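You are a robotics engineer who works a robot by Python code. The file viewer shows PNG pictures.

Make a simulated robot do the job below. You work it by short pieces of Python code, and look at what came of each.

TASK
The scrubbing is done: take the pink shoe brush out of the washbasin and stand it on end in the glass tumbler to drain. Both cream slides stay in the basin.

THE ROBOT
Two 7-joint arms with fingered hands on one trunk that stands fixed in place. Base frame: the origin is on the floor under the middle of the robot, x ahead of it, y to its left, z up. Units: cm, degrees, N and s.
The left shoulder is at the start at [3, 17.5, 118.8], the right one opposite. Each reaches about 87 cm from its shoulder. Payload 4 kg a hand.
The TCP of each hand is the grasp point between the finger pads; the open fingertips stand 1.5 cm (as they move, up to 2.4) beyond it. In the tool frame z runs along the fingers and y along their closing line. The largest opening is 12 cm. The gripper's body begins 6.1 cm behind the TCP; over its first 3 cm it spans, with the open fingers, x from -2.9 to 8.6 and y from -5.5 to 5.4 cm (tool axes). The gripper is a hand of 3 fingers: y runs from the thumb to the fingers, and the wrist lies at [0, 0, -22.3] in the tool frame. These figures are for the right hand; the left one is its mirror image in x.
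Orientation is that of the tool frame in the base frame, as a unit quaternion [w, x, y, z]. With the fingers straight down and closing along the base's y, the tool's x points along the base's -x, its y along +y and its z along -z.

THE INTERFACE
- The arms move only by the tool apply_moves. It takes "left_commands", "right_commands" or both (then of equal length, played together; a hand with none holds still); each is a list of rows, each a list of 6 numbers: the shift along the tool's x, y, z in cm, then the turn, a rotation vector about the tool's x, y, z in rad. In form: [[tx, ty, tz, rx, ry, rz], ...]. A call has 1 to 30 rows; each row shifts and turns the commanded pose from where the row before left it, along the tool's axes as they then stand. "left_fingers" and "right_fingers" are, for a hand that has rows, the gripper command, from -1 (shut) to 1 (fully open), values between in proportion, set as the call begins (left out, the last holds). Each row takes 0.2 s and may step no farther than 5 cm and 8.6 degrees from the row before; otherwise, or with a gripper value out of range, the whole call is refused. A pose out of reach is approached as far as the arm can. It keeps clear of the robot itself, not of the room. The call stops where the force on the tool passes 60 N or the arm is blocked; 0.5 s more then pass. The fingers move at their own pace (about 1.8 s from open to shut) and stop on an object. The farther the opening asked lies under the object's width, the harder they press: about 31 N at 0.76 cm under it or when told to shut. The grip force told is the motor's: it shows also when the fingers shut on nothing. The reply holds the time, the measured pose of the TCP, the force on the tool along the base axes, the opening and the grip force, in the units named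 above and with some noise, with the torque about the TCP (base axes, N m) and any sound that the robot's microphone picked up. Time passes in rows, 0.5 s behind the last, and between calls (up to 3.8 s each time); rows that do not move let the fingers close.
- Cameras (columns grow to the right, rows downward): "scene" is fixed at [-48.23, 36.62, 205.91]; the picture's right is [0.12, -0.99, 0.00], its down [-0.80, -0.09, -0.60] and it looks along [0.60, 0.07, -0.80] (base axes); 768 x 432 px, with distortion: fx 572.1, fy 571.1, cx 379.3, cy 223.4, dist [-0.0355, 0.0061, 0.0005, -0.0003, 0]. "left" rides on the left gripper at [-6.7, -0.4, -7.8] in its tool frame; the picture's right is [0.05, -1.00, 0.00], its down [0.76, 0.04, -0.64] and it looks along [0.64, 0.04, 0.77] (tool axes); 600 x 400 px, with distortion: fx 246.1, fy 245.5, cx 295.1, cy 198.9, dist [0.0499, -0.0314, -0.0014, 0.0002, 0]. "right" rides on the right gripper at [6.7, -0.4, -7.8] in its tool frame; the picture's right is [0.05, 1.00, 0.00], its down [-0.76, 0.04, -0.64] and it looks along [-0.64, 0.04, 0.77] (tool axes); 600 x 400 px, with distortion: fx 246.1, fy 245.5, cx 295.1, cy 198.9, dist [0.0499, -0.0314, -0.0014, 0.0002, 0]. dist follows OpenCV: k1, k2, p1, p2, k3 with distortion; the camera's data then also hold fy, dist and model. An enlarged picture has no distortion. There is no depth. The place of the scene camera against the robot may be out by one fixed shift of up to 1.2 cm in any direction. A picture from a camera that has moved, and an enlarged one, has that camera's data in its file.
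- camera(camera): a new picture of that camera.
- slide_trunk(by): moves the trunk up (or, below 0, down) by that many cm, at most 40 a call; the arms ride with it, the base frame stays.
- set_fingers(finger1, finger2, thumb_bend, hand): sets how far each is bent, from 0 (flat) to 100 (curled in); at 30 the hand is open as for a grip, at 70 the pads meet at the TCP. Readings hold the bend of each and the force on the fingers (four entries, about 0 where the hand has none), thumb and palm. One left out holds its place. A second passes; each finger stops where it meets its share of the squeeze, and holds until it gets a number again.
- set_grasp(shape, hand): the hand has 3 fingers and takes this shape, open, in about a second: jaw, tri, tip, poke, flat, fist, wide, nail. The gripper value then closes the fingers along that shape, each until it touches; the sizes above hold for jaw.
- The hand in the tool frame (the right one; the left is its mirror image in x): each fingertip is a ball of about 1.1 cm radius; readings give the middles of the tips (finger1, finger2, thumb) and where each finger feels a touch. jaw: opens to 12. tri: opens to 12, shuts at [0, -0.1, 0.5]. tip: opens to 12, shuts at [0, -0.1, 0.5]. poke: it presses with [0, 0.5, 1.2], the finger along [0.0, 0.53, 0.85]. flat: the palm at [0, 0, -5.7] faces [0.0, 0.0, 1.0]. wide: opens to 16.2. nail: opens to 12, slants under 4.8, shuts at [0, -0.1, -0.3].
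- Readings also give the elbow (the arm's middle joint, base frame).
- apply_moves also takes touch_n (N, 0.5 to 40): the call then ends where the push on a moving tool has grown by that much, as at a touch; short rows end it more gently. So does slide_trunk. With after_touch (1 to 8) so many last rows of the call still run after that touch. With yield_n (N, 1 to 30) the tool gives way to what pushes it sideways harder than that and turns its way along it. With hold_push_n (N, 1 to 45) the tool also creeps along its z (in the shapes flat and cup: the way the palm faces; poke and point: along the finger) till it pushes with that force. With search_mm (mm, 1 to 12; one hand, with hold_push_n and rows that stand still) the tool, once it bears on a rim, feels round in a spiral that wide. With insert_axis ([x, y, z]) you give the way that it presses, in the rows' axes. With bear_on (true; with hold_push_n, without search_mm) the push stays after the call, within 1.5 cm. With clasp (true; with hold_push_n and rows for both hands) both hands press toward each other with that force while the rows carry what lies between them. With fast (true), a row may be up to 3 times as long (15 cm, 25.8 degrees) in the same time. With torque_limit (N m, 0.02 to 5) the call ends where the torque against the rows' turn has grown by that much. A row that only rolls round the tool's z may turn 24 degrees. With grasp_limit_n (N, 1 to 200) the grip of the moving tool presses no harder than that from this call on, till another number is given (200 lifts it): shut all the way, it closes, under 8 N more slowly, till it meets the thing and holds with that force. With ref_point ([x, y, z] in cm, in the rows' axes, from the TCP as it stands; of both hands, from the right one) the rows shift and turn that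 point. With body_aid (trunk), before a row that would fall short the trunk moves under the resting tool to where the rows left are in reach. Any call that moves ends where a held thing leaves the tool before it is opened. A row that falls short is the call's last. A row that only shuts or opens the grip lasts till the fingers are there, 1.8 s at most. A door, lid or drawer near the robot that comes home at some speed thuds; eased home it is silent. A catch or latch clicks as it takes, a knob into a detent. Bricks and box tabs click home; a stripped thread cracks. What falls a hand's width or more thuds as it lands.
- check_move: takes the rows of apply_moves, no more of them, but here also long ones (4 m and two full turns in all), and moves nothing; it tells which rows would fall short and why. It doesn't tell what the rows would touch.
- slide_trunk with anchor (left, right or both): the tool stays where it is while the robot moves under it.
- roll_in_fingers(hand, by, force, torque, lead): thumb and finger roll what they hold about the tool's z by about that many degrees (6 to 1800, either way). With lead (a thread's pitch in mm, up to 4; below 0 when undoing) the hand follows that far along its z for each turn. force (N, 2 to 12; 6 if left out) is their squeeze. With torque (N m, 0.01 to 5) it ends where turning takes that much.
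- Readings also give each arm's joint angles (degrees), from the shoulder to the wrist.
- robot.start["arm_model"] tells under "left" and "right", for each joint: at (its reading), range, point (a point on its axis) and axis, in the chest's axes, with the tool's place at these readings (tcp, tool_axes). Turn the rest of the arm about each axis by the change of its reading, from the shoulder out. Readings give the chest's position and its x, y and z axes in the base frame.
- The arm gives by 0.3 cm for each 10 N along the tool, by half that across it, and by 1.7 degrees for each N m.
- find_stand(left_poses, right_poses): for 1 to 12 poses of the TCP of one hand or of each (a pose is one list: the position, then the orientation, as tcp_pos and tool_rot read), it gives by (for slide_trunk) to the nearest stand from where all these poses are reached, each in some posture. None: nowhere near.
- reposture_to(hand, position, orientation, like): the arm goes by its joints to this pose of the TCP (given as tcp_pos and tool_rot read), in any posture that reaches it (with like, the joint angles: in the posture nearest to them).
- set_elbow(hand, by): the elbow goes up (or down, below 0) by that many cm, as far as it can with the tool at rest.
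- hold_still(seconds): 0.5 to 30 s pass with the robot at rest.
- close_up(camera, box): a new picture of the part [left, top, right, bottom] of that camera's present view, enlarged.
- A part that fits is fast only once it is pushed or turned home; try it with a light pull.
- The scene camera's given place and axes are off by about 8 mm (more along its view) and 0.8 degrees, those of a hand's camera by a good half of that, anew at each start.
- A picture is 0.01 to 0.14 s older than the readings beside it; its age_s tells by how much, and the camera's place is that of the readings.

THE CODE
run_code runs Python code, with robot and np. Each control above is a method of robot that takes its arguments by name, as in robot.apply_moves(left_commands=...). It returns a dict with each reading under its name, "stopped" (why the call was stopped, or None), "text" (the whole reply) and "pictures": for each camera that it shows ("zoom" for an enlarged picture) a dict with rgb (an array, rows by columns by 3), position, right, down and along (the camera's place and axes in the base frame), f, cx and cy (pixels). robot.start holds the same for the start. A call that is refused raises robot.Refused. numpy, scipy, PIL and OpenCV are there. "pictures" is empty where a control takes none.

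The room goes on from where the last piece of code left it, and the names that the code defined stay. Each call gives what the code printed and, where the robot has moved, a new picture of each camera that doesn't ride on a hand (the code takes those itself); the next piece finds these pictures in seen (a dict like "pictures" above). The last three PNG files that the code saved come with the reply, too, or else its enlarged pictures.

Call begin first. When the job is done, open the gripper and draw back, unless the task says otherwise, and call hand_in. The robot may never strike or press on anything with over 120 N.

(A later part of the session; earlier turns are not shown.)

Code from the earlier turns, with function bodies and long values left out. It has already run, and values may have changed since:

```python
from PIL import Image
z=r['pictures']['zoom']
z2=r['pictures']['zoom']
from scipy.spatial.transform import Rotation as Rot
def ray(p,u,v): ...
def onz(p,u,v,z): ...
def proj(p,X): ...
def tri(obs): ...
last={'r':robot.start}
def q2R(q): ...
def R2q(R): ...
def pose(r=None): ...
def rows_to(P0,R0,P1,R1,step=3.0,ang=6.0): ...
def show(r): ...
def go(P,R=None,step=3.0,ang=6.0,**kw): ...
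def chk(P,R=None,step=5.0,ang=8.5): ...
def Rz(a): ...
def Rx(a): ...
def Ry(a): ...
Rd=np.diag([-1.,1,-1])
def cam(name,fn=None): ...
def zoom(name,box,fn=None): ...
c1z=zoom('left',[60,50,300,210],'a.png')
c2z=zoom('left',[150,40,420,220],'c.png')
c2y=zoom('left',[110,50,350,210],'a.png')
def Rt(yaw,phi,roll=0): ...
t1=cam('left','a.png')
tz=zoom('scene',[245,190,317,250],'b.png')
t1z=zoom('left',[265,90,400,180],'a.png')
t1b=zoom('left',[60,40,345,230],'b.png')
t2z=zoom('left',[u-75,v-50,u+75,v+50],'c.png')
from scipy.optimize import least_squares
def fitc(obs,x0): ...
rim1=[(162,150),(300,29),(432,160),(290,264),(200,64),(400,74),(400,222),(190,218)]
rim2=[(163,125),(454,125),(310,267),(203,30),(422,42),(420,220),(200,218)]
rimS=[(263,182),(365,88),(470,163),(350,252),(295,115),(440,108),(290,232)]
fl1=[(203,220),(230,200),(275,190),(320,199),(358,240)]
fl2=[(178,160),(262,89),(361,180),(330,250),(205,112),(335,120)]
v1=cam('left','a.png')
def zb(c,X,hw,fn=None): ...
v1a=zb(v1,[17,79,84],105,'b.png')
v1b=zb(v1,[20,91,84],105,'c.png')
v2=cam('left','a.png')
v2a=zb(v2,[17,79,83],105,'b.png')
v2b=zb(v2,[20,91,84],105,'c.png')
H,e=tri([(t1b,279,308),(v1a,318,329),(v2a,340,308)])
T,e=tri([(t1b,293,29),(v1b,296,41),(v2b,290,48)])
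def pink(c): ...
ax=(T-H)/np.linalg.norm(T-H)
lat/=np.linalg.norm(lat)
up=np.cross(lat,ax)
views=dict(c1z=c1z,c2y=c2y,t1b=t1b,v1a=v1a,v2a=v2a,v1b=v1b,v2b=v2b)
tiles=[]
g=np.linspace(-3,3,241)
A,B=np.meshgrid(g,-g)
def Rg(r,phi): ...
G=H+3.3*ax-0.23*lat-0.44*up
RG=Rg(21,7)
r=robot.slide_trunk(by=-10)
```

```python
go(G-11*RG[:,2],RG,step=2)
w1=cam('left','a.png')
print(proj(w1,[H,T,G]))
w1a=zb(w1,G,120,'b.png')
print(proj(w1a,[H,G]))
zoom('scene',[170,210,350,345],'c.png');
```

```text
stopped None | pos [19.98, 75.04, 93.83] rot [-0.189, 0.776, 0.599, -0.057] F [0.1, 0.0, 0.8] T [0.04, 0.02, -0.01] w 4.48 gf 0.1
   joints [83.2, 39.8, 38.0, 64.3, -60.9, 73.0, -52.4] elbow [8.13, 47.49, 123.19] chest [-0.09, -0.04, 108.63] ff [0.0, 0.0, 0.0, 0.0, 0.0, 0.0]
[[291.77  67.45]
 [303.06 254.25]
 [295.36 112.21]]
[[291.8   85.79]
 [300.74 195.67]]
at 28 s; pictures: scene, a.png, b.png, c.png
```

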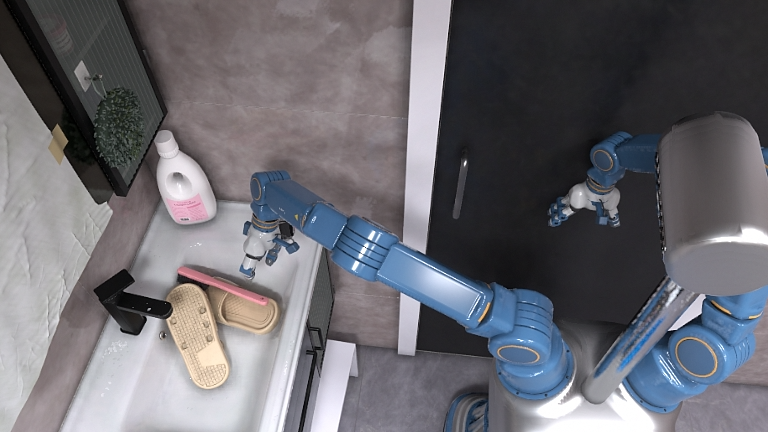

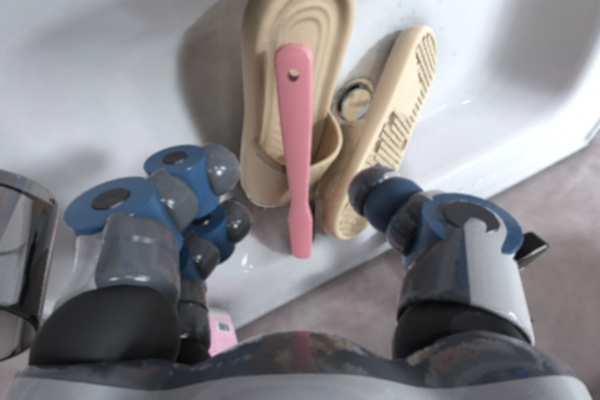

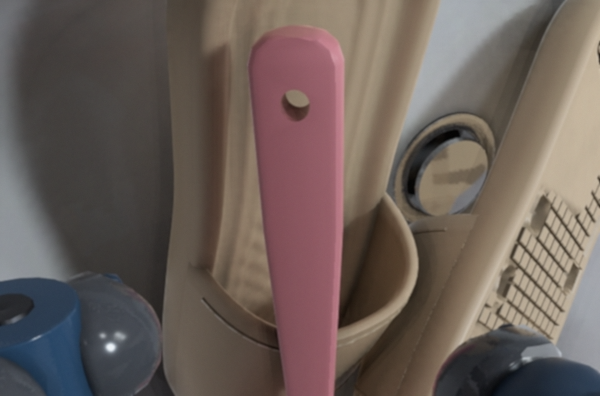

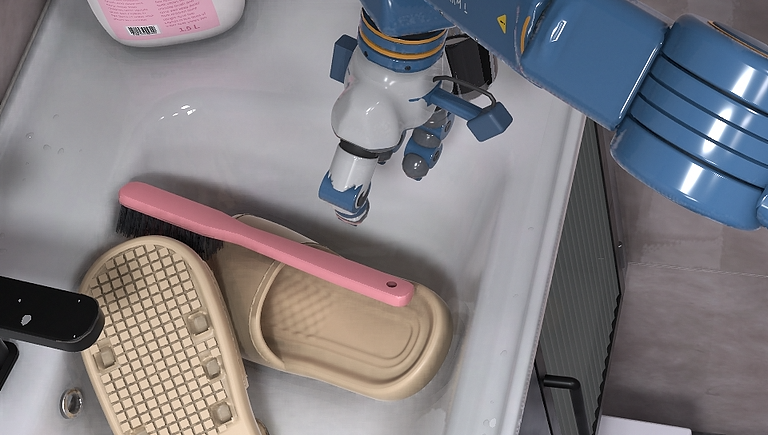

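```python
go(G-6*RG[:,2],RG,step=1.5,touch_n=4)
w2=cam('left','a.png')
w2a=zb(w2,G,135,'b.png')
P_,R_=pose()
tips=np.array(last['r']['left_fingertips'])@R_.T+P_
print(proj(w2,tips), proj(w2a,tips), proj(w2a,[H,G]))
```

```text
stopped None | pos [18.81, 76.69, 89.34] rot [-0.189, 0.776, 0.599, -0.056] F [0.2, -0.1, -0.4] T [0.05, -0.01, 0.01] w 4.48 gf 0.0
   joints [84.6, 45.5, 38.0, 61.6, -64.2, 69.9, -52.7] elbow [7.56, 48.75, 120.16] chest [-0.08, -0.03, 108.64] ff [0.1, 0.1, 0.0, 0.0, 0.1, 0.1]
[[207.82 174.14]
 [225.28 227.02]
 [379.36 198.24]] [[107.26 280.44]
 [145.51 397.74]
 [486.58 333.82]] [[291.45  76.41]
 [301.97 195.54]]
at 30 s; pictures: scene, a.png, b.png
```

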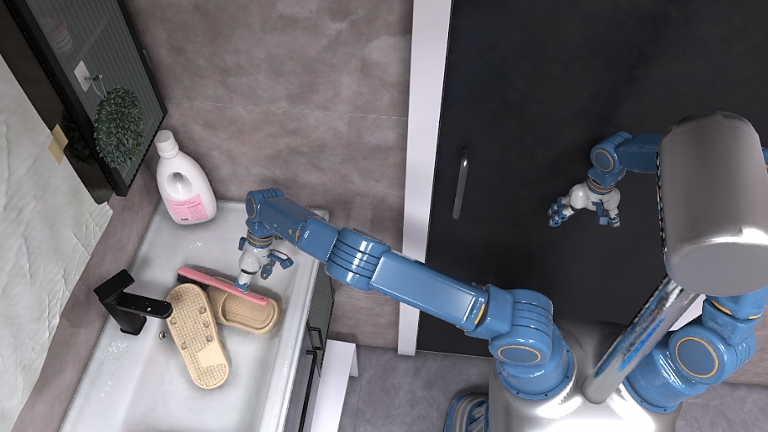

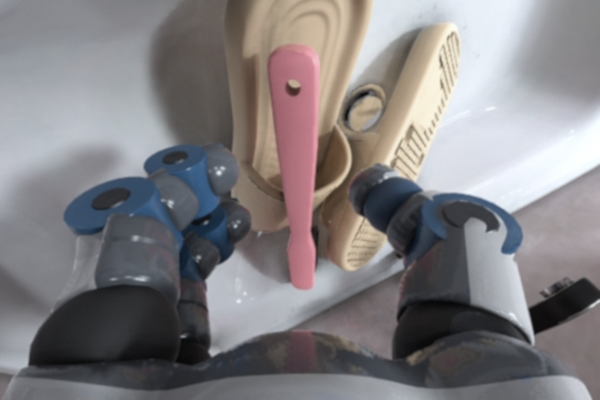

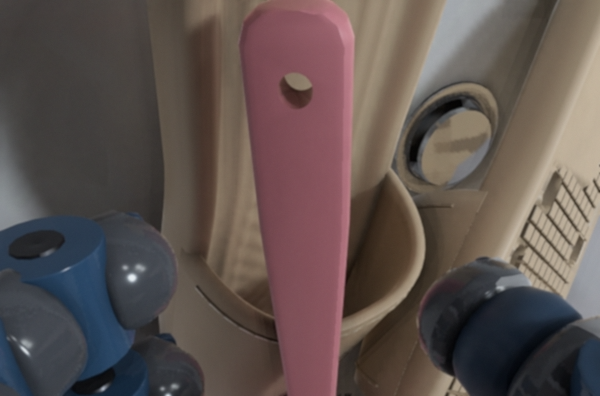

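```python
def adj(c,d):
    B=np.stack([c['right'],c['down'],c['along']],1).astype(float)
    B2=B@Rot.from_rotvec(d[3:6]).as_matrix()
    o=dict(c); o['position']=np.array(c['position'])+B@d[:3]; o['right'],o['down'],o['along']=B2.T
    return o
pts={'hole':[(c1z,484,226),(c2z,357,226),(c2y,500,230),(t1b,279,308),(v1a,319,329),(v2a,340,308),(w1a,296,105),(w2a,296,90)],
     'tip':[(c1z,48,154),(c2y,58,156),(t1b,293,30),(v1b,299,42),(v2b,293,48),(w1,301,258),(w2,303,289)],
     'stitch':[(v1a,385,130),(v2a,355,122),(w1a,203,298),(w2a,197,287)],
     'drain':[(w1a,452,178),(w2a,458,147)]}
del pts['drain']
names=list(pts)
x0=np.concatenate([np.zeros(6)]+[tri(pts[n])[0] for n in names]+[[36.35,73.7,92.3,3.5,84.8,3.0]])
def res(x):
    d=x[:6]; out=list(d[:3]/0.35)+list(d[3:]/0.008)
    for i,n in enumerate(names):
        X=x[6+3*i:9+3*i]
        for c,u,v in pts[n]:
            o,dd=ray(adj(c,d),u,v); e=(X-o)-dd*((X-o)@dd); out+=list(e/(0.12 if n=='hole' else 0.25))
    cx,cy,zr,rr,zf,rf=x[-6:]
    for c,pp,zz,r_ in [(t1z,rim1,zr,rr),(t2z,rim2,zr,rr),(t1z,fl1,zf,rf),(t2z,fl2,zf,rf)]:
        for u,v in pp:
            X=onz(adj(c,d),u,v,zz); out.append((np.hypot(X[0]-cx,X[1]-cy)-r_)/0.2)
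    return np.array(out)
sol=least_squares(res,x0); x=sol.x; dcam=x[:6]
print(dcam[:3],np.degrees(dcam[3:]),sol.cost)
for i,n in enumerate(names): print(n,x[6+3*i:9+3*i], tri([(adj(c,dcam),u,v) for c,u,v in pts[n]])[1])
print('tumbler',x[-6:])
print(proj(adj(w2a,dcam),tips))
```

```text
[-0.07  0.01 -0.21] [0.19 0.08 0.62] 6.967299258993802
hole [16.25 74.59 84.47] [0.07, 0.02, 0.07, 0.1, 0.04, 0.04, 0.14, 0.03]
tip [22.11 97.3  84.9 ] [0.26, 0.07, 0.16, 0.18, 0.1, 0.15, 0.03]
stitch [20.94 81.77 80.76] [0.2, 0.32, 0.05, 0.16]
tumbler [36.38 73.66 92.49  3.54 85.06  2.96]
[[113.8  284.96]
 [151.27 399.67]
 [485.45 333.21]]
at 30 s; pictures: none, as the robot has not moved
```

```python
H=x[6:9].copy(); T=x[9:12].copy(); TUM=x[-6:].copy()
ax=(T-H)/np.linalg.norm(T-H); lat=np.cross(ax,[0,0,1]); lat/=np.linalg.norm(lat); up=np.cross(lat,ax)
nB=up*np.cos(np.radians(27))+lat*np.sin(np.radians(27))
G=H-0.5*nB+3.3*ax
RG=Rg(22,5)
print(G,ax)
chk(G-0.4*RG[:,2],RG)
go(G-3*RG[:,2],RG,step=1.0,touch_n=4,left_fingers=-0.33)
go(G-0.4*RG[:,2],RG,step=0.6,touch_n=3)
print(last['r']['left_fingertips'], 'target',G-0.4*RG[:,2])
w3=cam('left','a.png')
zoom('scene',[190,240,310,330],'b.png');
```

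```text
[16.85 77.85 84.08] [0.25 0.97 0.02]
every row is in reach
left fingertips at the last pose, as now bent (base frame): [[19.5, 75.7, 82.6], [20.3, 78.5, 82.9], [13.8, 78.6, 85.4]]
stopped None | pos [17.89, 77.42, 86.9] rot [-0.184, 0.778, 0.597, -0.075] F [-0.1, 0.2, 0.5] T [-0.02, -0.02, 0.0] w 3.93 gf 0.0
   joints [83.5, 49.7, 36.6, 56.7, -64.3, 71.1, -55.5] elbow [8.11, 49.29, 117.9] chest [-0.07, -0.01, 108.64] ff [0.0, 0.0, 0.1, 0.1, 0.0, 0.1]
stopped None | pos [17.01, 77.56, 84.28] rot [-0.181, 0.779, 0.596, -0.075] F [-0.1, -0.7, 0.2] T [0.0, 0.0, 0.02] w 3.93 gf 0.1
   joints [84.1, 52.1, 35.5, 56.0, -64.5, 68.9, -55.8] elbow [7.89, 49.48, 116.24] chest [-0.08, -0.02, 108.64] ff [0.1, 0.0, 0.1, 0.0, 0.0, 0.0]
[[-1.53, 3.13, 0.61], [1.51, 3.1, 0.5], [0.03, -3.2, 0.44]] target [16.99 77.78 84.45]
at 33 s; pictures: scene, a.png, b.png
```

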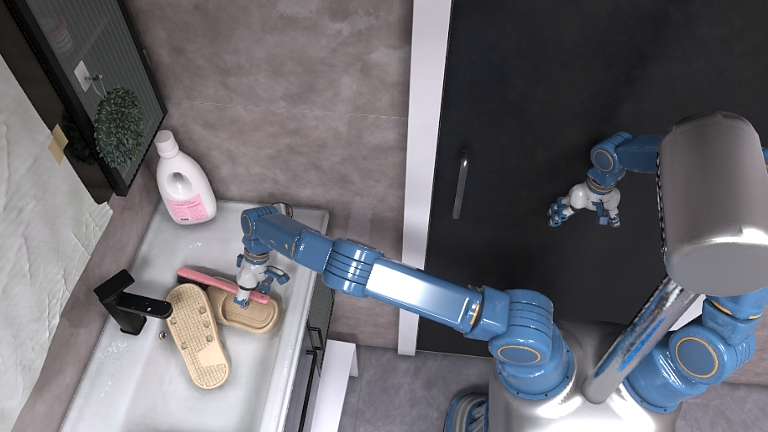

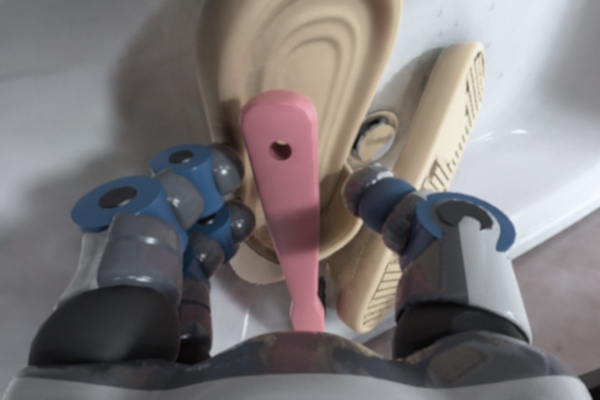

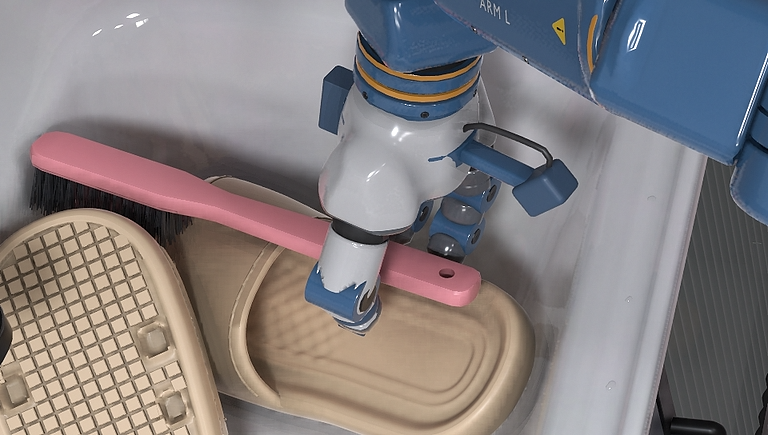

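```python
P_,R_=pose()
print(proj(adj(w3,dcam),[H]), 'hole in tool',R_.T@(H-P_))
Hn,e=tri([(adj(c,dcam),u,v) for c,u,v in [(w3,281,151),(w2a,296,90),(w1a,296,105),(v2a,340,308),(v1a,319,329)]]); print(Hn,e,R_.T@(Hn-P_))
r=robot.apply_moves(left_commands=[[0.2,0.2,0,0,0,0],[0,0,0,0,0,0]],touch_n=3); last['r']=r; show(r)
r=robot.apply_moves(left_commands=[[0,0,0,0,0,0]]*6,left_fingers=-1,grasp_limit_n=22); last['r']=r; show(r)
print(r['text'])
w4=cam('left','a.png')
zoom('scene',[170,240,310,345],'b.png');
```

```text
[[293.55 145.56]] hole in tool [-3.03 -0.09 -0.49]
[16.34 74.65 84.38] [0.34, 0.11, 0.15, 0.1, 0.08] [-2.95  0.01 -0.43]
stopped None | pos [17.26, 77.84, 84.25] rot [-0.18, 0.779, 0.596, -0.076] F [-1.1, -0.7, -0.6] T [-0.01, 0.02, -0.02] w 3.93 gf 0.0
   joints [83.5, 52.6, 35.4, 54.8, -64.5, 69.3, -56.2] elbow [8.07, 49.89, 116.1] chest [-0.07, -0.01, 108.64] ff [0.1, 0.0, 0.0, 0.0, 0.1, 0.0]
stopped None | pos [17.29, 77.84, 84.21] rot [-0.18, 0.778, 0.597, -0.076] F [-0.4, 1.3, -0.5] T [0.03, 0.02, 0.02] w 1.83 gf 22.1
   joints [83.5, 52.7, 35.4, 54.7, -64.5, 69.4, -56.1] elbow [8.02, 49.58, 116.04] chest [-0.08, -0.02, 108.64] ff [11.5, 10.2, 0.0, 0.0, 21.7, 0.0]
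clock: 35.5
left_tcp_pos: [17.29, 77.84, 84.21]
left_tool_rot: [-0.18, 0.778, 0.597, -0.076]
left_force: [-0.4, 1.3, -0.5]
left_mean force: [0.01, 0.17, -0.02]
left_torque: [0.03, 0.02, 0.02]
left_gripper_width: 1.83
left_grasp_force: 22.1
left_shape: jaw
left_bend: [64.0, 64.0, 64.0]
left_finger forces: [11.5, 10.2, 0.0, 0.0, 21.7, 0.0]
left_fingertips: [[-1.48, 1.97, 0.5], [1.45, 1.93, 0.51], [0.0, -2.11, 0.28]]
left_touch: [[-1.57, 1.27, 0.47], [1.52, 1.25, 0.4], [0.04, -1.28, 0.36]]
left_joint angles: [83.5, 52.7, 35.4, 54.7, -64.5, 69.4, -56.1]
left_elbow: [8.02, 49.58, 116.04]
right_tcp_pos: [37.94, 0.04, 99.34]
right_tool_rot: [0.0, 0.0, 1.0, 0.0]
right_force: [-0.6, 0.2, -0.3]
right_mean force: [0.03, 0.17, 0.03]
right_torque: [-0.03, -0.03, 0.0]
right_gripper_width: 12.01
right_grasp_force: 0.1
right_shape: jaw
right_bend: [30.0, 30.0, 30.0]
right_finger forces: [0.0, 0.0, 0.0, 0.0, 0.1, 0.1]
right_fingertips: [[1.59, 7.03, 0.54], [-1.54, 7.01, 0.45], [-0.03, -7.28, 0.35]]
right_joint angles: [-37.1, 27.8, -7.5, 113.7, -18.0, 50.4, -47.0]
right_elbow: [18.09, -17.05, 138.61]
left joints allow a turn about the tool's z of: [110.0, -240.0]
trunk travel left (down, up): [-14.9, 39.1]
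chest position: [-0.08, -0.02, 108.64]
chest axes: [[1.0, 0.0, -0.0003], [0.0, 1.0, -0.0002], [0.0003, 0.0002, 1.0]]
at 35 s; pictures: scene, a.png, b.png
```

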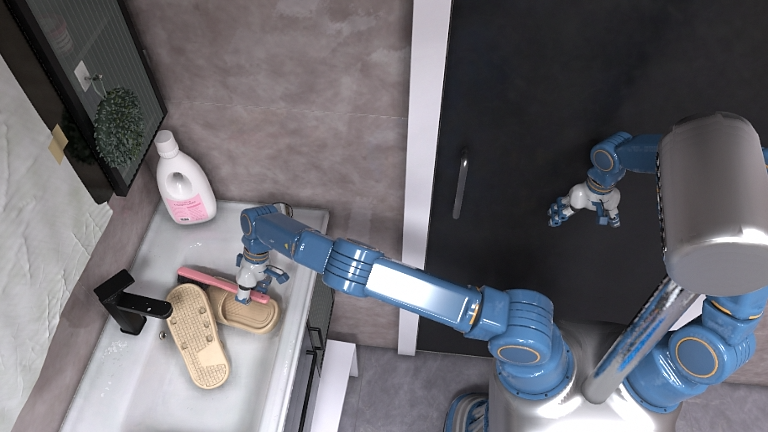

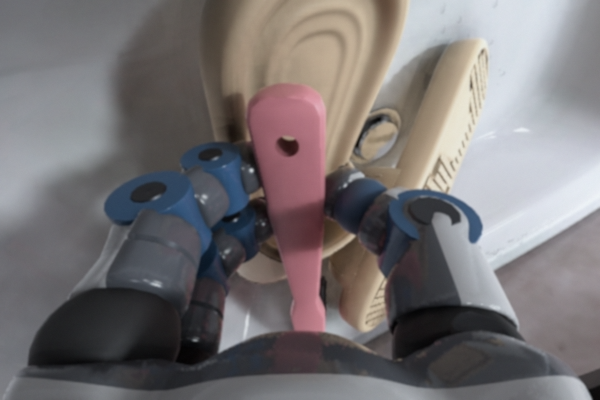

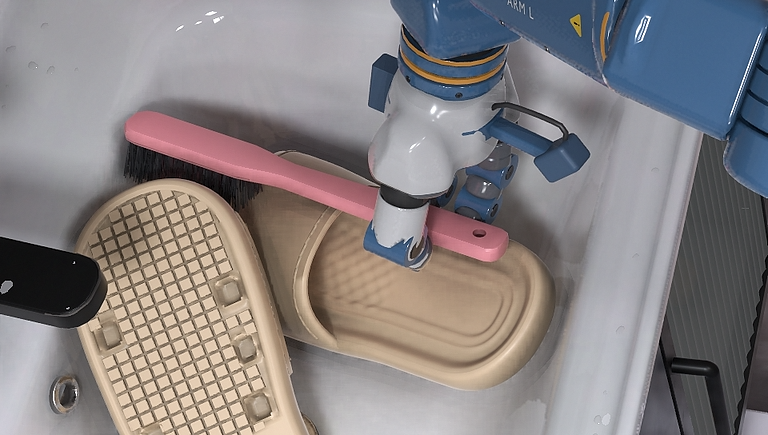

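```python
Pg,Rgr=pose()
go(Pg-4*Rgr[:,2],Rgr,step=0.5)
r=robot.hold_still(seconds=1); last['r']=r; print(r.get('left_mean force'), r['left_touch'])
w5=cam('left','a.png')
zoom('scene',[150,220,320,400],'b.png');
```

```text
stopped None | pos [18.63, 77.0, 87.89] rot [-0.18, 0.779, 0.596, -0.076] F [0.3, 1.4, -0.1] T [-0.04, 0.0, -0.02] w 1.82 gf 22.3
   joints [82.3, 48.7, 35.8, 56.2, -62.6, 72.3, -56.2] elbow [8.78, 49.24, 118.24] chest [-0.08, -0.01, 108.64] ff [11.1, 10.7, 0.0, 0.0, 21.5, 0.0]
[0.15, -0.2, -0.44] [[-1.62, 1.25, 0.42], [1.57, 1.21, 0.41], [0.01, -1.15, 0.43]]
at 38 s; pictures: scene, a.png, b.png
```

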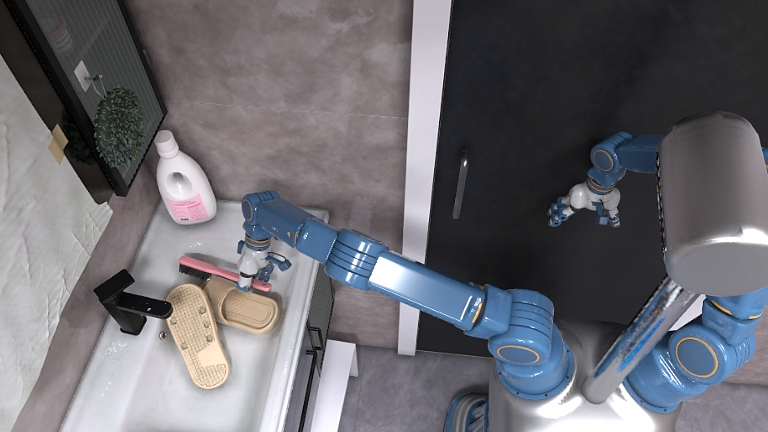

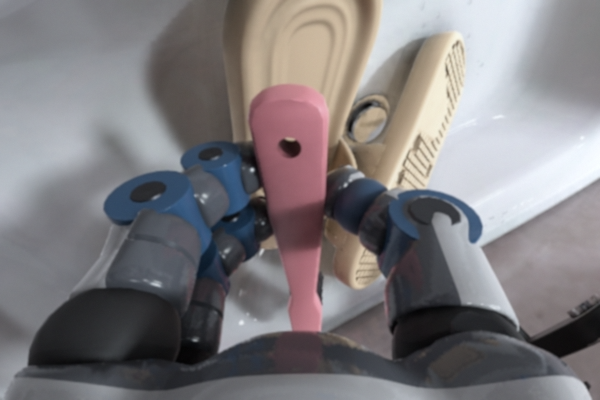

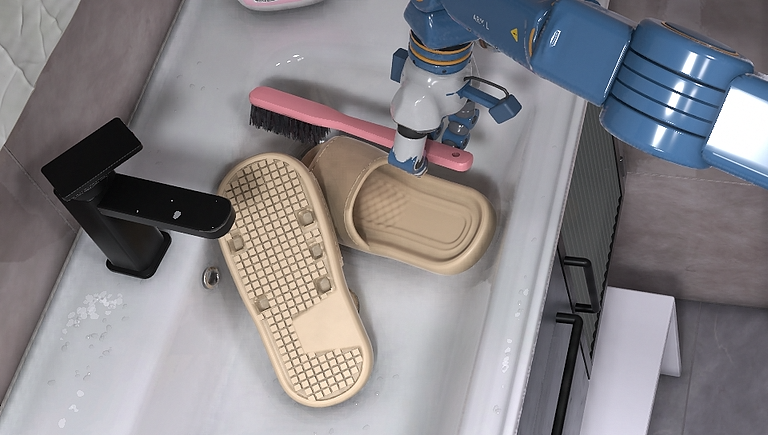

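```python
Ht=Rgr.T@(H-Pg); Tt=Rgr.T@(T-Pg); axt=Rgr.T@ax; nt=Rgr.T@nB
print('hole',Ht,'tip',Tt,'axis',axt,'normal',nt)
go([19,73,96],Rgr,step=1.5)
go([17,65,103],Rg(10,5),step=2,ang=3)
r=robot.slide_trunk(by=10); last['r']=r; show(r)
chk([17,64,115],Rd)
```

```text
hole [-3.37 -0.32 -0.51] tip [20.01 -0.24  1.44] axis [1.   0.   0.08] normal [ 0.08  0.09 -0.99]
stopped None | pos [19.15, 72.75, 96.12] rot [-0.18, 0.779, 0.596, -0.076] F [0.1, 0.8, -1.8] T [-0.07, 0.03, 0.0] w 1.86 gf 21.8
   joints [86.0, 35.5, 40.4, 69.4, -59.0, 75.5, -52.7] elbow [6.97, 46.14, 125.41] chest [0.01, -0.04, 108.93] ff [11.1, 10.5, 0.0, 0.0, 21.4, 0.1]
stopped None | pos [16.82, 65.16, 102.87] rot [-0.099, 0.788, 0.608, -0.009] F [0.1, 0.6, -0.6] T [-0.08, 0.06, -0.02] w 1.86 gf 21.7
   joints [105.6, 13.5, 48.9, 90.9, -35.5, 62.8, -60.8] elbow [2.94, 38.11, 135.54] chest [0.01, -0.06, 108.93] ff [11.2, 10.1, 0.0, 0.1, 21.5, 0.0]
stopped None | pos [16.78, 65.31, 112.71] rot [-0.099, 0.787, 0.608, -0.01] F [-0.5, 0.8, -0.2] T [-0.06, 0.04, -0.04] w 1.79 gf 21.9
   joints [107.1, 14.1, 51.1, 90.5, -36.3, 63.6, -60.3] elbow [2.55, 38.49, 144.61] chest [0.06, 0.05, 118.66] ff [10.7, 10.2, 0.0, 0.0, 20.8, 0.1]
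every row is in reach
left fingertips at the last pose, as now bent (base frame): [[18.4, 65.9, 114.7], [15.3, 65.9, 114.7], [16.9, 61.8, 114.9]]
at 44 s; pictures: scene
```

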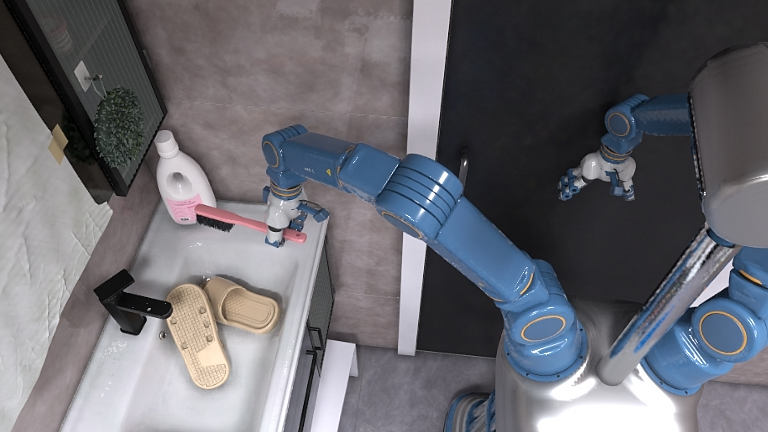

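```python
go([17,64,114],Rd,step=2,ang=5)
chk([19,68,116],Rt(75,45))
go([19,68,116],Rt(75,45),step=2,ang=5)
chk([22,73,116],Rt(75,85.3))
```

```text
stopped None | pos [17.01, 64.01, 114.18] rot [0.001, 0.003, 1.0, 0.002] F [0.2, 0.0, -0.4] T [0.02, -0.06, 0.03] w 1.79 gf 21.8
   joints [99.9, 11.5, 36.4, 86.4, -16.5, 66.4, 28.8] elbow [3.24, 37.71, 145.46] chest [0.04, 0.02, 118.68] ff [10.8, 10.3, 0.1, 0.0, 21.0, 0.1]
every row is in reach
left fingertips at the last pose, as now bent (base frame): [[17.3, 69.8, 116.6], [16.8, 67.8, 114.5], [21.0, 67.6, 115.7]]
stopped None | pos [18.91, 68.05, 115.85] rot [0.3, -0.566, 0.732, 0.235] F [0.0, -0.7, -0.8] T [0.03, -0.02, -0.03] w 1.78 gf 21.7
   joints [129.8, -6.9, 58.0, 117.2, -52.5, 4.6, 145.1] elbow [6.67, 29.15, 149.85] chest [0.02, 0.07, 118.69] ff [10.3, 11.3, 0.0, 0.0, 21.8, 0.0]
left hand would fall short: row 1, 2, 3, 4, 5 (row 1: joint 1 at its end (1 is at the shoulder); short by 1.1 cm and 8.0 degrees; another posture of the arm reaches the last pose; with body_aid the robot looks for a place from which the rows are in reach)
left fingertips at the last pose, as now bent (base frame): [[20.2, 74.0, 117.6], [20.2, 73.6, 114.6], [24.1, 72.6, 116.1]]
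at 53 s; pictures: scene
```

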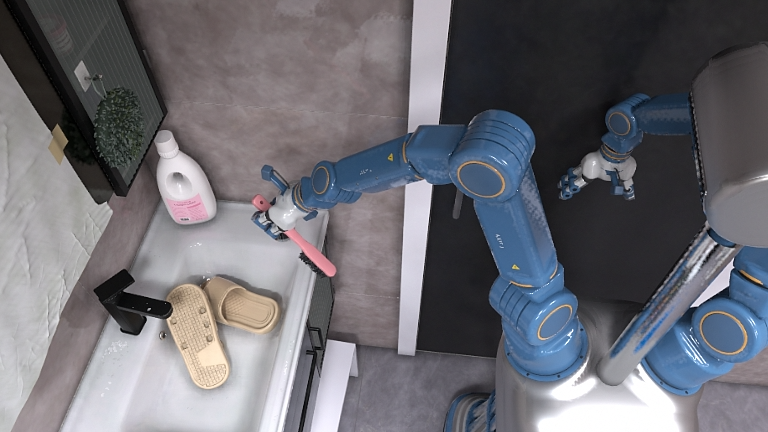

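```python
am=robot.start['arm_model']['left']
def fk(q,chest=None):
    chest=np.array(last['r']['chest position']) if chest is None else chest
    Rm=np.eye(3);t=np.zeros(3);pts_=[]
    for i in range(7):
        p_=np.array(am['point'][i]);a_=np.array(am['axis'][i]);a_=a_/np.linalg.norm(a_)
        pts_.append(Rm@p_+t+chest)
        Ri=Rot.from_rotvec(a_*np.radians(q[i]-am['at'][i])).as_matrix()
        t=t+Rm@(p_-Ri@p_);Rm=Rm@Ri
    return Rm@np.array(am['tcp'])+t+chest, Rm@np.array(am['tool_axes']).T, np.array(pts_)
q=last['r']['left_joint angles']; print(fk(q)[0],pose()[0])
def chkpath(wps):
    P0,R0=pose(); rows=[]
    for P1,R1 in wps:
        rows+=rows_to(P0,R0,np.array(P1,float),R1,4.5,8); P0,R0=np.array(P1,float),R1
    print(len(rows),robot.check_move(left_commands=rows)['text'].split('\n')[0])
chkpath([([28,72,114],Rt(75,45)),([30,72,116],Rt(70,85.3)),([35.9,72.5,116],Rt(70,85.3)),([35.9,72.5,104.5],Rt(70,85.3))])
chkpath([([26,70,116],Rt(55,50)),([28,70,116],Rt(55,85.3)),([35.9,72.5,116],Rt(55,85.3)),([35.9,72.5,104.5],Rt(55,85.3))])
chkpath([([26,74,114],Rt(65,50)),([28,76,116],Rt(65,85.3)),([35.9,72.5,116],Rt(65,85.3)),([35.9,72.5,104.5],Rt(65,85.3))])
```

```text
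[ 18.83  68.12 115.9 ] [ 18.91  68.05 115.85]
14 every row is in reach
13 every row is in reach
13 every row is in reach
at 53 s; pictures: scene
```

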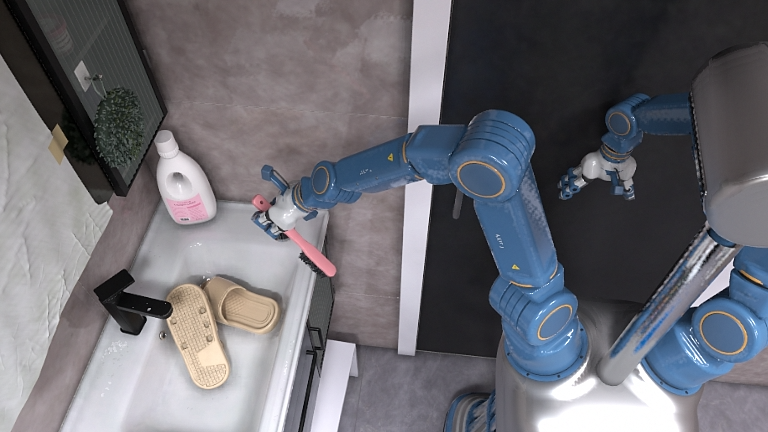

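```python
go([26,74,115],Rt(65,50),step=1.5,ang=4)
go([27,75,117],Rt(65,85.3),step=1.5,ang=4)
print(last['r']['left_touch'])
u1=cam('left','a.png')
s1=zoom('scene',[215,160,345,260],'b.png')
P_,R_=pose()
print('tip',P_+R_@Tt,'hole',P_+R_@Ht, proj(s1,[P_+R_@Tt,P_+R_@Ht,TUM[:3]]))
```

```text
stopped None | pos [26.16, 74.0, 115.12] rot [0.357, -0.489, 0.764, 0.224] F [0.2, 0.1, -0.2] T [-0.01, 0.02, 0.01] w 1.78 gf 21.8
   joints [119.3, 16.2, 64.2, 103.6, -97.7, 17.6, 170.3] elbow [0.43, 38.47, 144.56] chest [0.05, 0.02, 118.69] ff [10.3, 11.4, 0.0, 0.1, 22.0, 0.1]
stopped None | pos [26.55, 74.69, 116.73] rot [0.54, -0.413, 0.648, 0.344] F [0.6, -0.2, -0.3] T [0.0, -0.03, -0.05] w 1.78 gf 22.4
   joints [123.4, 80.3, 109.1, 116.0, -164.5, 60.3, 161.7] elbow [-12.13, 47.1, 115.19] chest [-0.05, 0.08, 119.1] ff [10.5, 9.9, 0.1, 0.0, 20.6, 0.0]
[[-1.52, 1.23, 0.33], [1.54, 1.11, 0.32], [-0.06, -1.27, 0.31]]
tip [25.84 72.6  96.79] hole [ 26.88  74.66 120.13] [[314.2  333.85]
 [195.85  22.27]
 [351.45 228.15]]
at 59 s; pictures: scene, a.png, b.png
```

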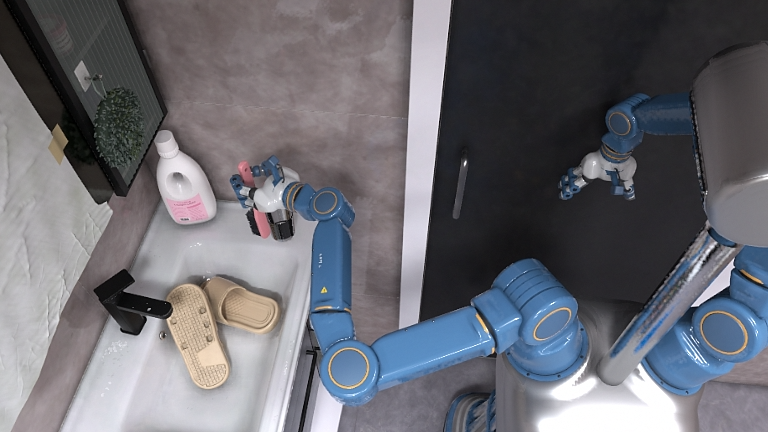

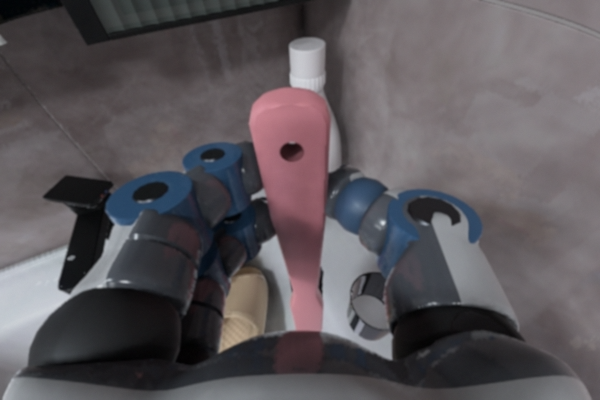

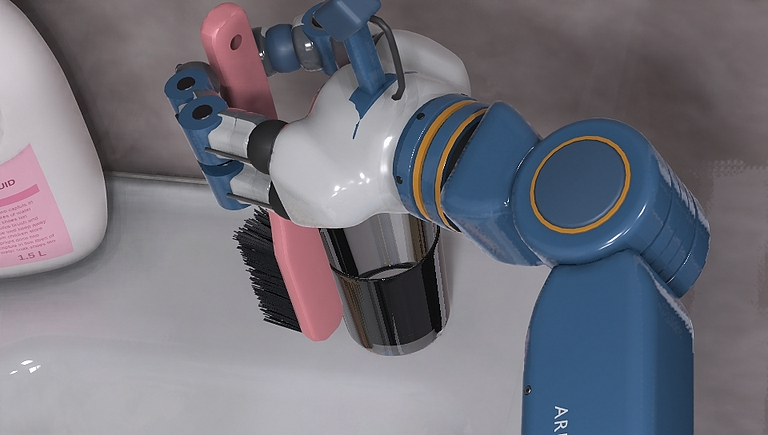

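```python
def res_s(d):
    out=list(d[:3]/1.0)+list(d[3:]/0.012)
    for c,u,v,X,sg in [(z2,539,258,H,0.08),(z2,135,113,T,0.3)]:
        o,dd=ray(adj(c,d),u,v); e=(X-o)-dd*((X-o)@dd); out+=list(e/sg)
    for u,v in rimS:
        X=onz(adj(tz,d),u,v,TUM[2]); out.append((np.hypot(X[0]-TUM[0],X[1]-TUM[1])-TUM[3])/0.15)
    return np.array(out)
so=least_squares(res_s,np.zeros(6)); dS=so.x; print(dS[:3],np.degrees(dS[3:]),so.fun)
P_,R_=pose()
Hh,e=tri([(adj(s1,dS),236,42),(adj(u1,dcam),292,152)]); print('hole',Hh,e,R_.T@(Hh-P_),Ht)
print('tips',proj(adj(s1,dS),np.array(last['r']['left_fingertips'])@R_.T+P_))
print('tip pred',proj(adj(s1,dS),[P_+R_@Tt,P_+R_@Ht]))
for yw in (45,55,65,75):
    chkpath([([30,73,117],Rt(yw,82)),([35.9,72.5,117],Rt(yw,82)),([35.9,72.5,104.5],Rt(yw,82)),([33,66,106],Rt(yw,82))])
```

```text
[-0.67 -0.24  0.41] [-0.12 -0.38  0.6 ] [-0.67 -0.24  0.41 -0.17 -0.55  0.88 -0.01  0.42  0.13 -0.14 -0.34 -0.25
  0.11  0.4   0.43  0.54  0.63 -0.1   0.36]
hole [ 26.34  73.93 120.  ] [0.11, 0.11] [-3.08 -0.13 -1.35] [-3.37 -0.32 -0.51]
tips [[189.17  84.42]
 [213.57 128.17]
 [258.37  51.64]]
tip pred [[342.73 338.41]
 [222.57  28.13]]
10 every row is in reach
9 left hand would fall short: row 4, 5, 6, 7 (row 4: joint 5 at its end (1 is at the shoulder); short by 2.1 cm and 0.0 degrees; another posture of the arm reaches the last pose; with body_aid the robot looks for a place from which the rows are in reach)
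8 left hand would fall short: row 1, 4, 5, 6 (row 1: joint 5, 7 at its end (1 is at the shoulder); short by 2.9 cm and 2.0 degrees; another posture of the arm reaches the last pose; with body_aid the robot looks for a place from which the rows are in reach)
9 left hand would fall short: row 1, 2, 5, 6, 7 (row 1: joint 5, 7 at its end (1 is at the shoulder); short by 1.0 cm and 3.0 degrees; another posture of the arm reaches the last pose; with body_aid the robot looks for a place from which the rows are in reach)
at 59 s; pictures: scene
```

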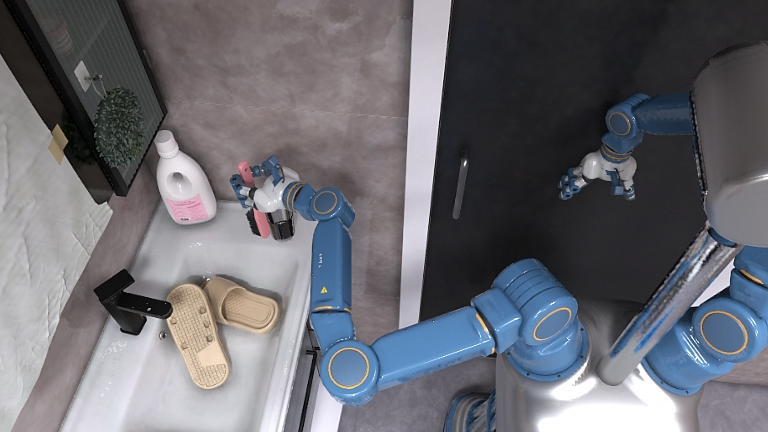

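```python
rng=np.array(am['range'])
def ik(P,R,q0,w=0.02,chest=None):
    q0=np.array(q0,float)
    def f(q):
        p_,R_,_=fk(q,chest); return np.concatenate([p_-P,30*Rot.from_matrix(R_.T@R).as_rotvec(),w*0.1*(q-q0)])
    s_=least_squares(f,np.clip(q0,rng[:,0]+3.1,rng[:,1]-3.1),bounds=(rng[:,0]+3,rng[:,1]-3)); return s_.x,np.abs(s_.fun[:6]).max()
def sim(qa,qb,n=8):
    for t in np.linspace(0,1,n+1):
        q=np.array(qa)*(1-t)+np.array(qb)*t; p_,R_,J=fk(q)
        print(round(t,2),'tcp',p_.round(0),'tip',(p_+R_@Tt).round(0),'elb',J[3].round(0),'wr',J[5].round(0),'z',R_[:,2].round(1))
qn=np.array(last['r']['left_joint angles'])
for seed in ([0,30,-60,110,10,-50,110],[60,20,-10,110,-10,-50,110],[90,30,30,110,-20,-50,60],[100,60,80,110,0,-60,20]):
    print('seed',seed)
    for P in ([27,75,117],[35.9,72.5,117],[35.9,72.5,104.5]):
        q,e=ik(np.array(P),Rt(80,82),seed); print('  ',q.round(0),round(e,2),fk(q)[2][3].round(0))
qT,e=ik(np.array([24,75,117]),Rt(80,75),[60,20,-10,110,-10,-50,110]); print(qT,e)
sim(qn,qT)
```

```text
seed [0, 30, -60, 110, 10, -50, 110]
   [  6.  35. -69. 114.  20. -45. 103.] 0.0 [ 23.  32. 142.]
   [ -2.  43. -70. 106.  38. -38.  93.] 0.0 [ 27.  28. 140.]
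   [ 12.  56. -55. 103.  40. -49. 101.] 0.0 [ 30.  32. 132.]
seed [60, 20, -10, 110, -10, -50, 110]
   [ 48.  18. -13. 114.  25. -55.  71.] 0.0 [ 11.  38. 144.]
   [ 40.  24.  -8. 106.  39. -58.  60.] 0.0 [ 15.  38. 143.]
   [ 43.  41. -10. 103.  33. -67.  73.] 0.0 [ 20.  41. 135.]
seed [90, 30, 30, 110, -20, -50, 60]
   [ 86.  20.  33. 114.  25. -61.  57.] 0.0 [  6.  41. 143.]
   [ 76.  28.  38. 106.  34. -69.  44.] 0.0 [  9.  43. 140.]
   [ 76.  46.  35. 103.  21. -78.  50.] 0.0 [ 11.  48. 130.]
seed [100, 60, 80, 110, 0, -60, 20]
   [117.  52.  86. 114.  17. -75.  18.] 0.0 [ -6.  48. 129.]
   [ 99.  55.  82. 106.  18. -84.  14.] 0.0 [  2.  50. 127.]
   [ 96.  70.  72. 103.   3. -85.  19.] 0.0 [  3.  51. 118.]
[ 49.48  12.6  -14.31 115.39  24.76 -44.41  70.12] 0.0010311161292606969
0.0 tcp [ 27.  75. 117.] tip [26. 73. 97.] elb [-12.  47. 115.] wr [ 17.  55. 121.] z [ 0.4  0.9 -0.2]
0.12 tcp [ 39.  63. 105.] tip [31. 58. 87.] elb [ -7.  50. 119.] wr [ 24.  52. 117.] z [ 0.7  0.5 -0.5]
0.25 tcp [43. 51. 96.] tip [30. 45. 82.] elb [ -1.  51. 122.] wr [ 28.  48. 113.] z [ 0.7  0.1 -0.7]
0.38 tcp [42. 43. 92.] tip [27. 37. 80.] elb [  3.  50. 126.] wr [ 29.  46. 110.] z [ 0.6 -0.1 -0.8]
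0.5 tcp [42. 42. 91.] tip [27. 33. 80.] elb [  7.  49. 130.] wr [ 29.  46. 109.] z [ 0.6 -0.2 -0.8]
0.62 tcp [42. 47. 92.] tip [29. 36. 81.] elb [ 10.  47. 134.] wr [ 28.  48. 109.] z [ 0.6 -0.  -0.8]
0.75 tcp [40. 56. 96.] tip [32. 45. 82.] elb [ 11.  43. 139.] wr [ 26.  50. 112.] z [ 0.6  0.3 -0.7]
0.88 tcp [ 35.  67. 105.] tip [31. 59. 88.] elb [ 11.  40. 143.] wr [ 24.  52. 117.] z [ 0.5  0.7 -0.5]
1.0 tcp [ 24.  75. 117.] tip [24. 71. 97.] elb [  9.  37. 146.] wr [ 20.  54. 123.] z [ 0.2  1.  -0.3]
at 59 s; pictures: none, as the robot has not moved
```

```python
qT,e=ik(np.array([25,75,118]),Rt(80,75),[60,20,-10,110,-10,-50,110]); print(qT,e)
W=np.array([qn,[120,45,85,112,-135,38,165],[110,15,55,112,-85,12,160],[95,10,35,115,-30,0,115],[70,12,10,115,10,-15,80],qT])
tt=np.linspace(0,5,11); Q0=np.stack([np.interp(tt,np.arange(6),W[:,j]) for j in range(7)],1)
def fpath(v):
    Q=np.vstack([qn,v.reshape(-1,7),qT]); out=list((np.diff(Q,axis=0)*0.12).ravel())
    for q in Q[1:-1]:
        p_,R_,J=fk(q); out+=list((p_-[24,73,118])*0.8); out+=list((p_+R_@Tt-[22,66,100])*0.2)
    return np.array(out)
lo=np.tile(rng[:,0]+4,9);hi=np.tile(rng[:,1]-4,9)
sp=least_squares(fpath,np.clip(Q0[1:-1].ravel(),lo+.1,hi-.1),bounds=(lo,hi))
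Q=np.vstack([qn,sp.x.reshape(-1,7),qT]); print(Q.round(0))
for i in range(len(Q)-1): sim(Q[i],Q[i+1],2)
```

```text
[ 48.51  12.   -13.57 114.15  27.79 -43.4   66.96] 0.0011150591526908238
[[ 123.   80.  109.  116. -164.   60.  162.]
 [ 125.   58.  105.  113. -139.   68.  163.]
 [ 125.   39.   95.  106. -117.   60.  162.]
 [ 123.   24.   82.  101.  -96.   46.  157.]
 [ 118.   13.   66.  100.  -77.   31.  147.]
 [ 110.    8.   49.  102.  -59.   15.  135.]
 [ 101.    5.   34.  105.  -42.    2.  121.]
 [  89.    4.   20.  110.  -25.   -9.  107.]
 [  77.    4.    8.  114.   -8.  -20.   93.]
 [  63.    6.   -3.  117.   10.  -31.   79.]
 [  49.   12.  -14.  114.   28.  -43.   67.]]
0.0 tcp [ 27.  75. 117.] tip [26. 73. 97.] elb [-12.  47. 115.] wr [ 17.  55. 121.] z [ 0.4  0.9 -0.2]
0.5 tcp [ 26.  75. 117.] tip [23. 71. 98.] elb [-12.  48. 122.] wr [ 18.  55. 124.] z [ 0.4  0.9 -0.3]
1.0 tcp [ 25.  74. 118.] tip [20. 68. 99.] elb [-10.  47. 128.] wr [ 20.  55. 127.] z [ 0.2  0.9 -0.4]
0.0 tcp [ 25.  74. 118.] tip [20. 68. 99.] elb [-10.  47. 128.] wr [ 20.  55. 127.] z [ 0.2  0.9 -0.4]
0.5 tcp [ 25.  74. 117.] tip [ 19.  66. 100.] elb [ -8.  46. 133.] wr [ 21.  55. 129.] z [ 0.2  0.8 -0.5]
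1.0 tcp [ 25.  74. 118.] tip [ 17.  65. 101.] elb [ -6.  44. 137.] wr [ 22.  56. 130.] z [ 0.1  0.8 -0.6]
0.0 tcp [ 25.  74. 118.] tip [ 17.  65. 101.] elb [ -6.  44. 137.] wr [ 22.  56. 130.] z [ 0.1  0.8 -0.6]
0.5 tcp [ 25.  73. 117.] tip [ 17.  63. 101.] elb [ -4.  43. 140.] wr [ 22.  56. 131.] z [ 0.1  0.8 -0.6]
1.0 tcp [ 25.  74. 118.] tip [ 17.  63. 103.] elb [ -2.  41. 143.] wr [ 22.  57. 133.] z [ 0.1  0.7 -0.7]
0.0 tcp [ 25.  74. 118.] tip [ 17.  63. 103.] elb [ -2.  41. 143.] wr [ 22.  57. 133.] z [ 0.1  0.7 -0.7]
0.5 tcp [ 25.  73. 117.] tip [ 17.  62. 102.] elb [  0.  39. 144.] wr [ 22.  58. 133.] z [ 0.1  0.7 -0.7]
1.0 tcp [ 24.  74. 118.] tip [ 17.  62. 103.] elb [  2.  38. 146.] wr [ 21.  58. 134.] z [ 0.2  0.7 -0.7]
0.0 tcp [ 24.  74. 118.] tip [ 17.  62. 103.] elb [  2.  38. 146.] wr [ 21.  58. 134.] z [ 0.2  0.7 -0.7]
0.5 tcp [ 25.  73. 117.] tip [ 18.  61. 102.] elb [  2.  37. 147.] wr [ 20.  58. 133.] z [ 0.2  0.7 -0.7]
1.0 tcp [ 24.  73. 118.] tip [ 18.  62. 102.] elb [  3.  36. 147.] wr [ 18.  59. 133.] z [ 0.3  0.7 -0.7]
0.0 tcp [ 24.  73. 118.] tip [ 18.  62. 102.] elb [  3.  36. 147.] wr [ 18.  59. 133.] z [ 0.3  0.7 -0.7]
0.5 tcp [ 25.  73. 118.] tip [ 19.  62. 102.] elb [  4.  35. 148.] wr [ 17.  58. 133.] z [ 0.3  0.7 -0.7]
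1.0 tcp [ 24.  73. 118.] tip [ 20.  63. 102.] elb [  4.  35. 148.] wr [ 16.  58. 132.] z [ 0.4  0.7 -0.6]
0.0 tcp [ 24.  73. 118.] tip [ 20.  63. 102.] elb [  4.  35. 148.] wr [ 16.  58. 132.] z [ 0.4  0.7 -0.6]
0.5 tcp [ 24.  73. 118.] tip [ 21.  63. 101.] elb [  4.  34. 148.] wr [ 16.  58. 131.] z [ 0.4  0.7 -0.6]
1.0 tcp [ 24.  73. 118.] tip [ 21.  64. 101.] elb [  4.  34. 148.] wr [ 15.  57. 130.] z [ 0.4  0.7 -0.5]
0.0 tcp [ 24.  73. 118.] tip [ 21.  64. 101.] elb [  4.  34. 148.] wr [ 15.  57. 130.] z [ 0.4  0.7 -0.5]
0.5 tcp [ 24.  73. 118.] tip [ 22.  64. 100.] elb [  4.  34. 148.] wr [ 15.  56. 129.] z [ 0.4  0.8 -0.5]
1.0 tcp [ 24.  73. 118.] tip [ 23.  65. 100.] elb [  5.  34. 148.] wr [ 15.  55. 128.] z [ 0.4  0.8 -0.5]
0.0 tcp [ 24.  73. 118.] tip [ 23.  65. 100.] elb [  5.  34. 148.] wr [ 15.  55. 128.] z [ 0.4  0.8 -0.5]
0.5 tcp [ 24.  73. 118.] tip [23. 66. 99.] elb [  5.  35. 148.] wr [ 16.  55. 127.] z [ 0.4  0.8 -0.4]
1.0 tcp [ 24.  73. 118.] tip [24. 67. 99.] elb [  6.  35. 148.] wr [ 17.  54. 126.] z [ 0.3  0.9 -0.4]
0.0 tcp [ 24.  73. 118.] tip [24. 67. 99.] elb [  6.  35. 148.] wr [ 17.  54. 126.] z [ 0.3  0.9 -0.4]
0.5 tcp [ 25.  74. 118.] tip [24. 69. 99.] elb [  7.  36. 147.] wr [ 19.  54. 125.] z [ 0.3  0.9 -0.3]
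1.0 tcp [ 25.  75. 118.] tip [25. 71. 98.] elb [  9.  36. 146.] wr [ 21.  54. 124.] z [ 0.2  1.  -0.3]
at 59 s; pictures: none, as the robot has not moved
```

```python
for i in range(1,len(Q)):
    p_,R_,_=fk(Q[i])
    try:
        r=robot.reposture_to(hand='left',position=[float(a) for a in p_],orientation=R2q(R_),like=[float(a) for a in Q[i]])
    except robot.Refused as ex:
        print('refused',i,ex); break
    last['r']=r
    dq=np.abs(np.array(r['left_joint angles'])-Q[i]).max()
    print(i,r['stopped'],r['left_tcp_pos'],r['left_joint angles'],round(dq,1),r['left_gripper_width'],r['left_force'])
    if r['stopped'] or dq>15: break
u2=cam('left','a.png')
```

```text
1 None [25.24, 74.03, 117.58] [122.3, 66.5, 110.4, 112.7, -141.6, 73.8, 154.9] 8.2 1.78 [0.2, -0.5, -1.1]
2 None [24.85, 73.61, 117.08] [124.9, 38.4, 94.6, 106.4, -116.9, 60.0, 162.0] 0.5 1.78 [-0.5, 0.3, -0.3]
3 None [24.83, 73.45, 117.36] [121.5, 21.0, 78.3, 101.4, -94.8, 43.8, 156.9] 3.5 1.78 [-0.3, -0.3, -0.2]
4 None [24.48, 73.39, 117.49] [114.2, 11.5, 60.5, 99.8, -74.2, 28.7, 146.0] 5.1 1.78 [0.2, -0.5, 0.4]
5 None [24.36, 73.36, 117.56] [107.7, 7.1, 46.4, 101.5, -56.3, 15.1, 133.2] 2.9 1.78 [-0.1, -0.5, -0.6]
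6 None [24.3, 73.23, 117.72] [103.5, 5.1, 37.3, 105.4, -47.3, 2.3, 126.9] 5.7 1.78 [-0.1, -0.4, -0.5]
7 None [24.19, 73.18, 117.7] [88.7, 4.0, 19.3, 110.0, -26.9, -9.4, 109.3] 2.3 1.75 [0.5, -0.1, -0.3]
8 None [24.14, 73.05, 117.69] [82.6, 4.2, 13.9, 114.5, -7.1, -20.1, 91.9] 6.0 1.75 [-1.2, 0.1, -1.5]
9 None [24.27, 73.21, 117.54] [61.3, 5.9, -5.2, 117.2, 9.4, -30.8, 80.1] 2.0 1.78 [-0.6, 0.0, -1.1]
10 None [25.05, 74.94, 117.62] [49.7, 11.9, -12.3, 114.1, 27.9, -43.5, 66.5] 1.3 1.78 [0.0, -0.4, -0.7]
at 71 s; pictures: scene, a.png
```

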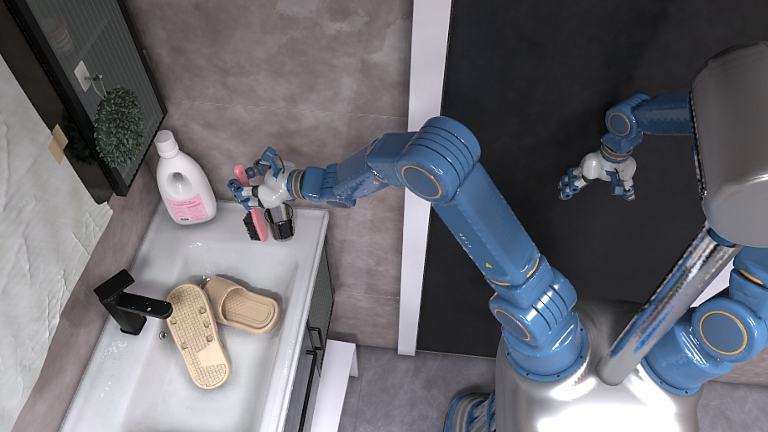

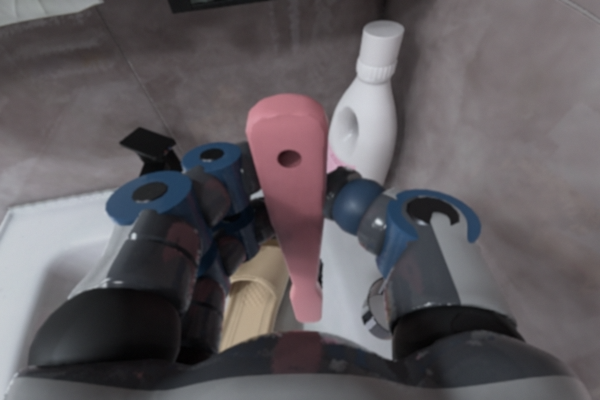

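```python
r=last['r']; print(r['left_touch'],r['left_finger forces'],r['left_fingertips'])
s2=zoom('scene',[215,150,325,255],'a.png')
u2a=zoom('left',[195,85,405,225],'b.png')
u2b=zoom('left',[220,225,400,345],'c.png')
P_,R_=pose(); print(proj(adj(s2,dS),[P_+R_@Tt,P_+R_@Ht]))
```

```text
[[-1.51, 1.17, 0.17], [1.5, 1.17, 0.55], [0.04, -1.19, 0.27]] [10.7, 11.2, 0.1, 0.1, 22.6, 0.0] [[-1.42, 1.94, 0.54], [1.49, 1.99, 0.47], [0.01, -1.99, 0.29]]
[[403.04 372.46]
 [248.43  77.33]]
at 71 s; pictures: a.png, b.png, c.png
```

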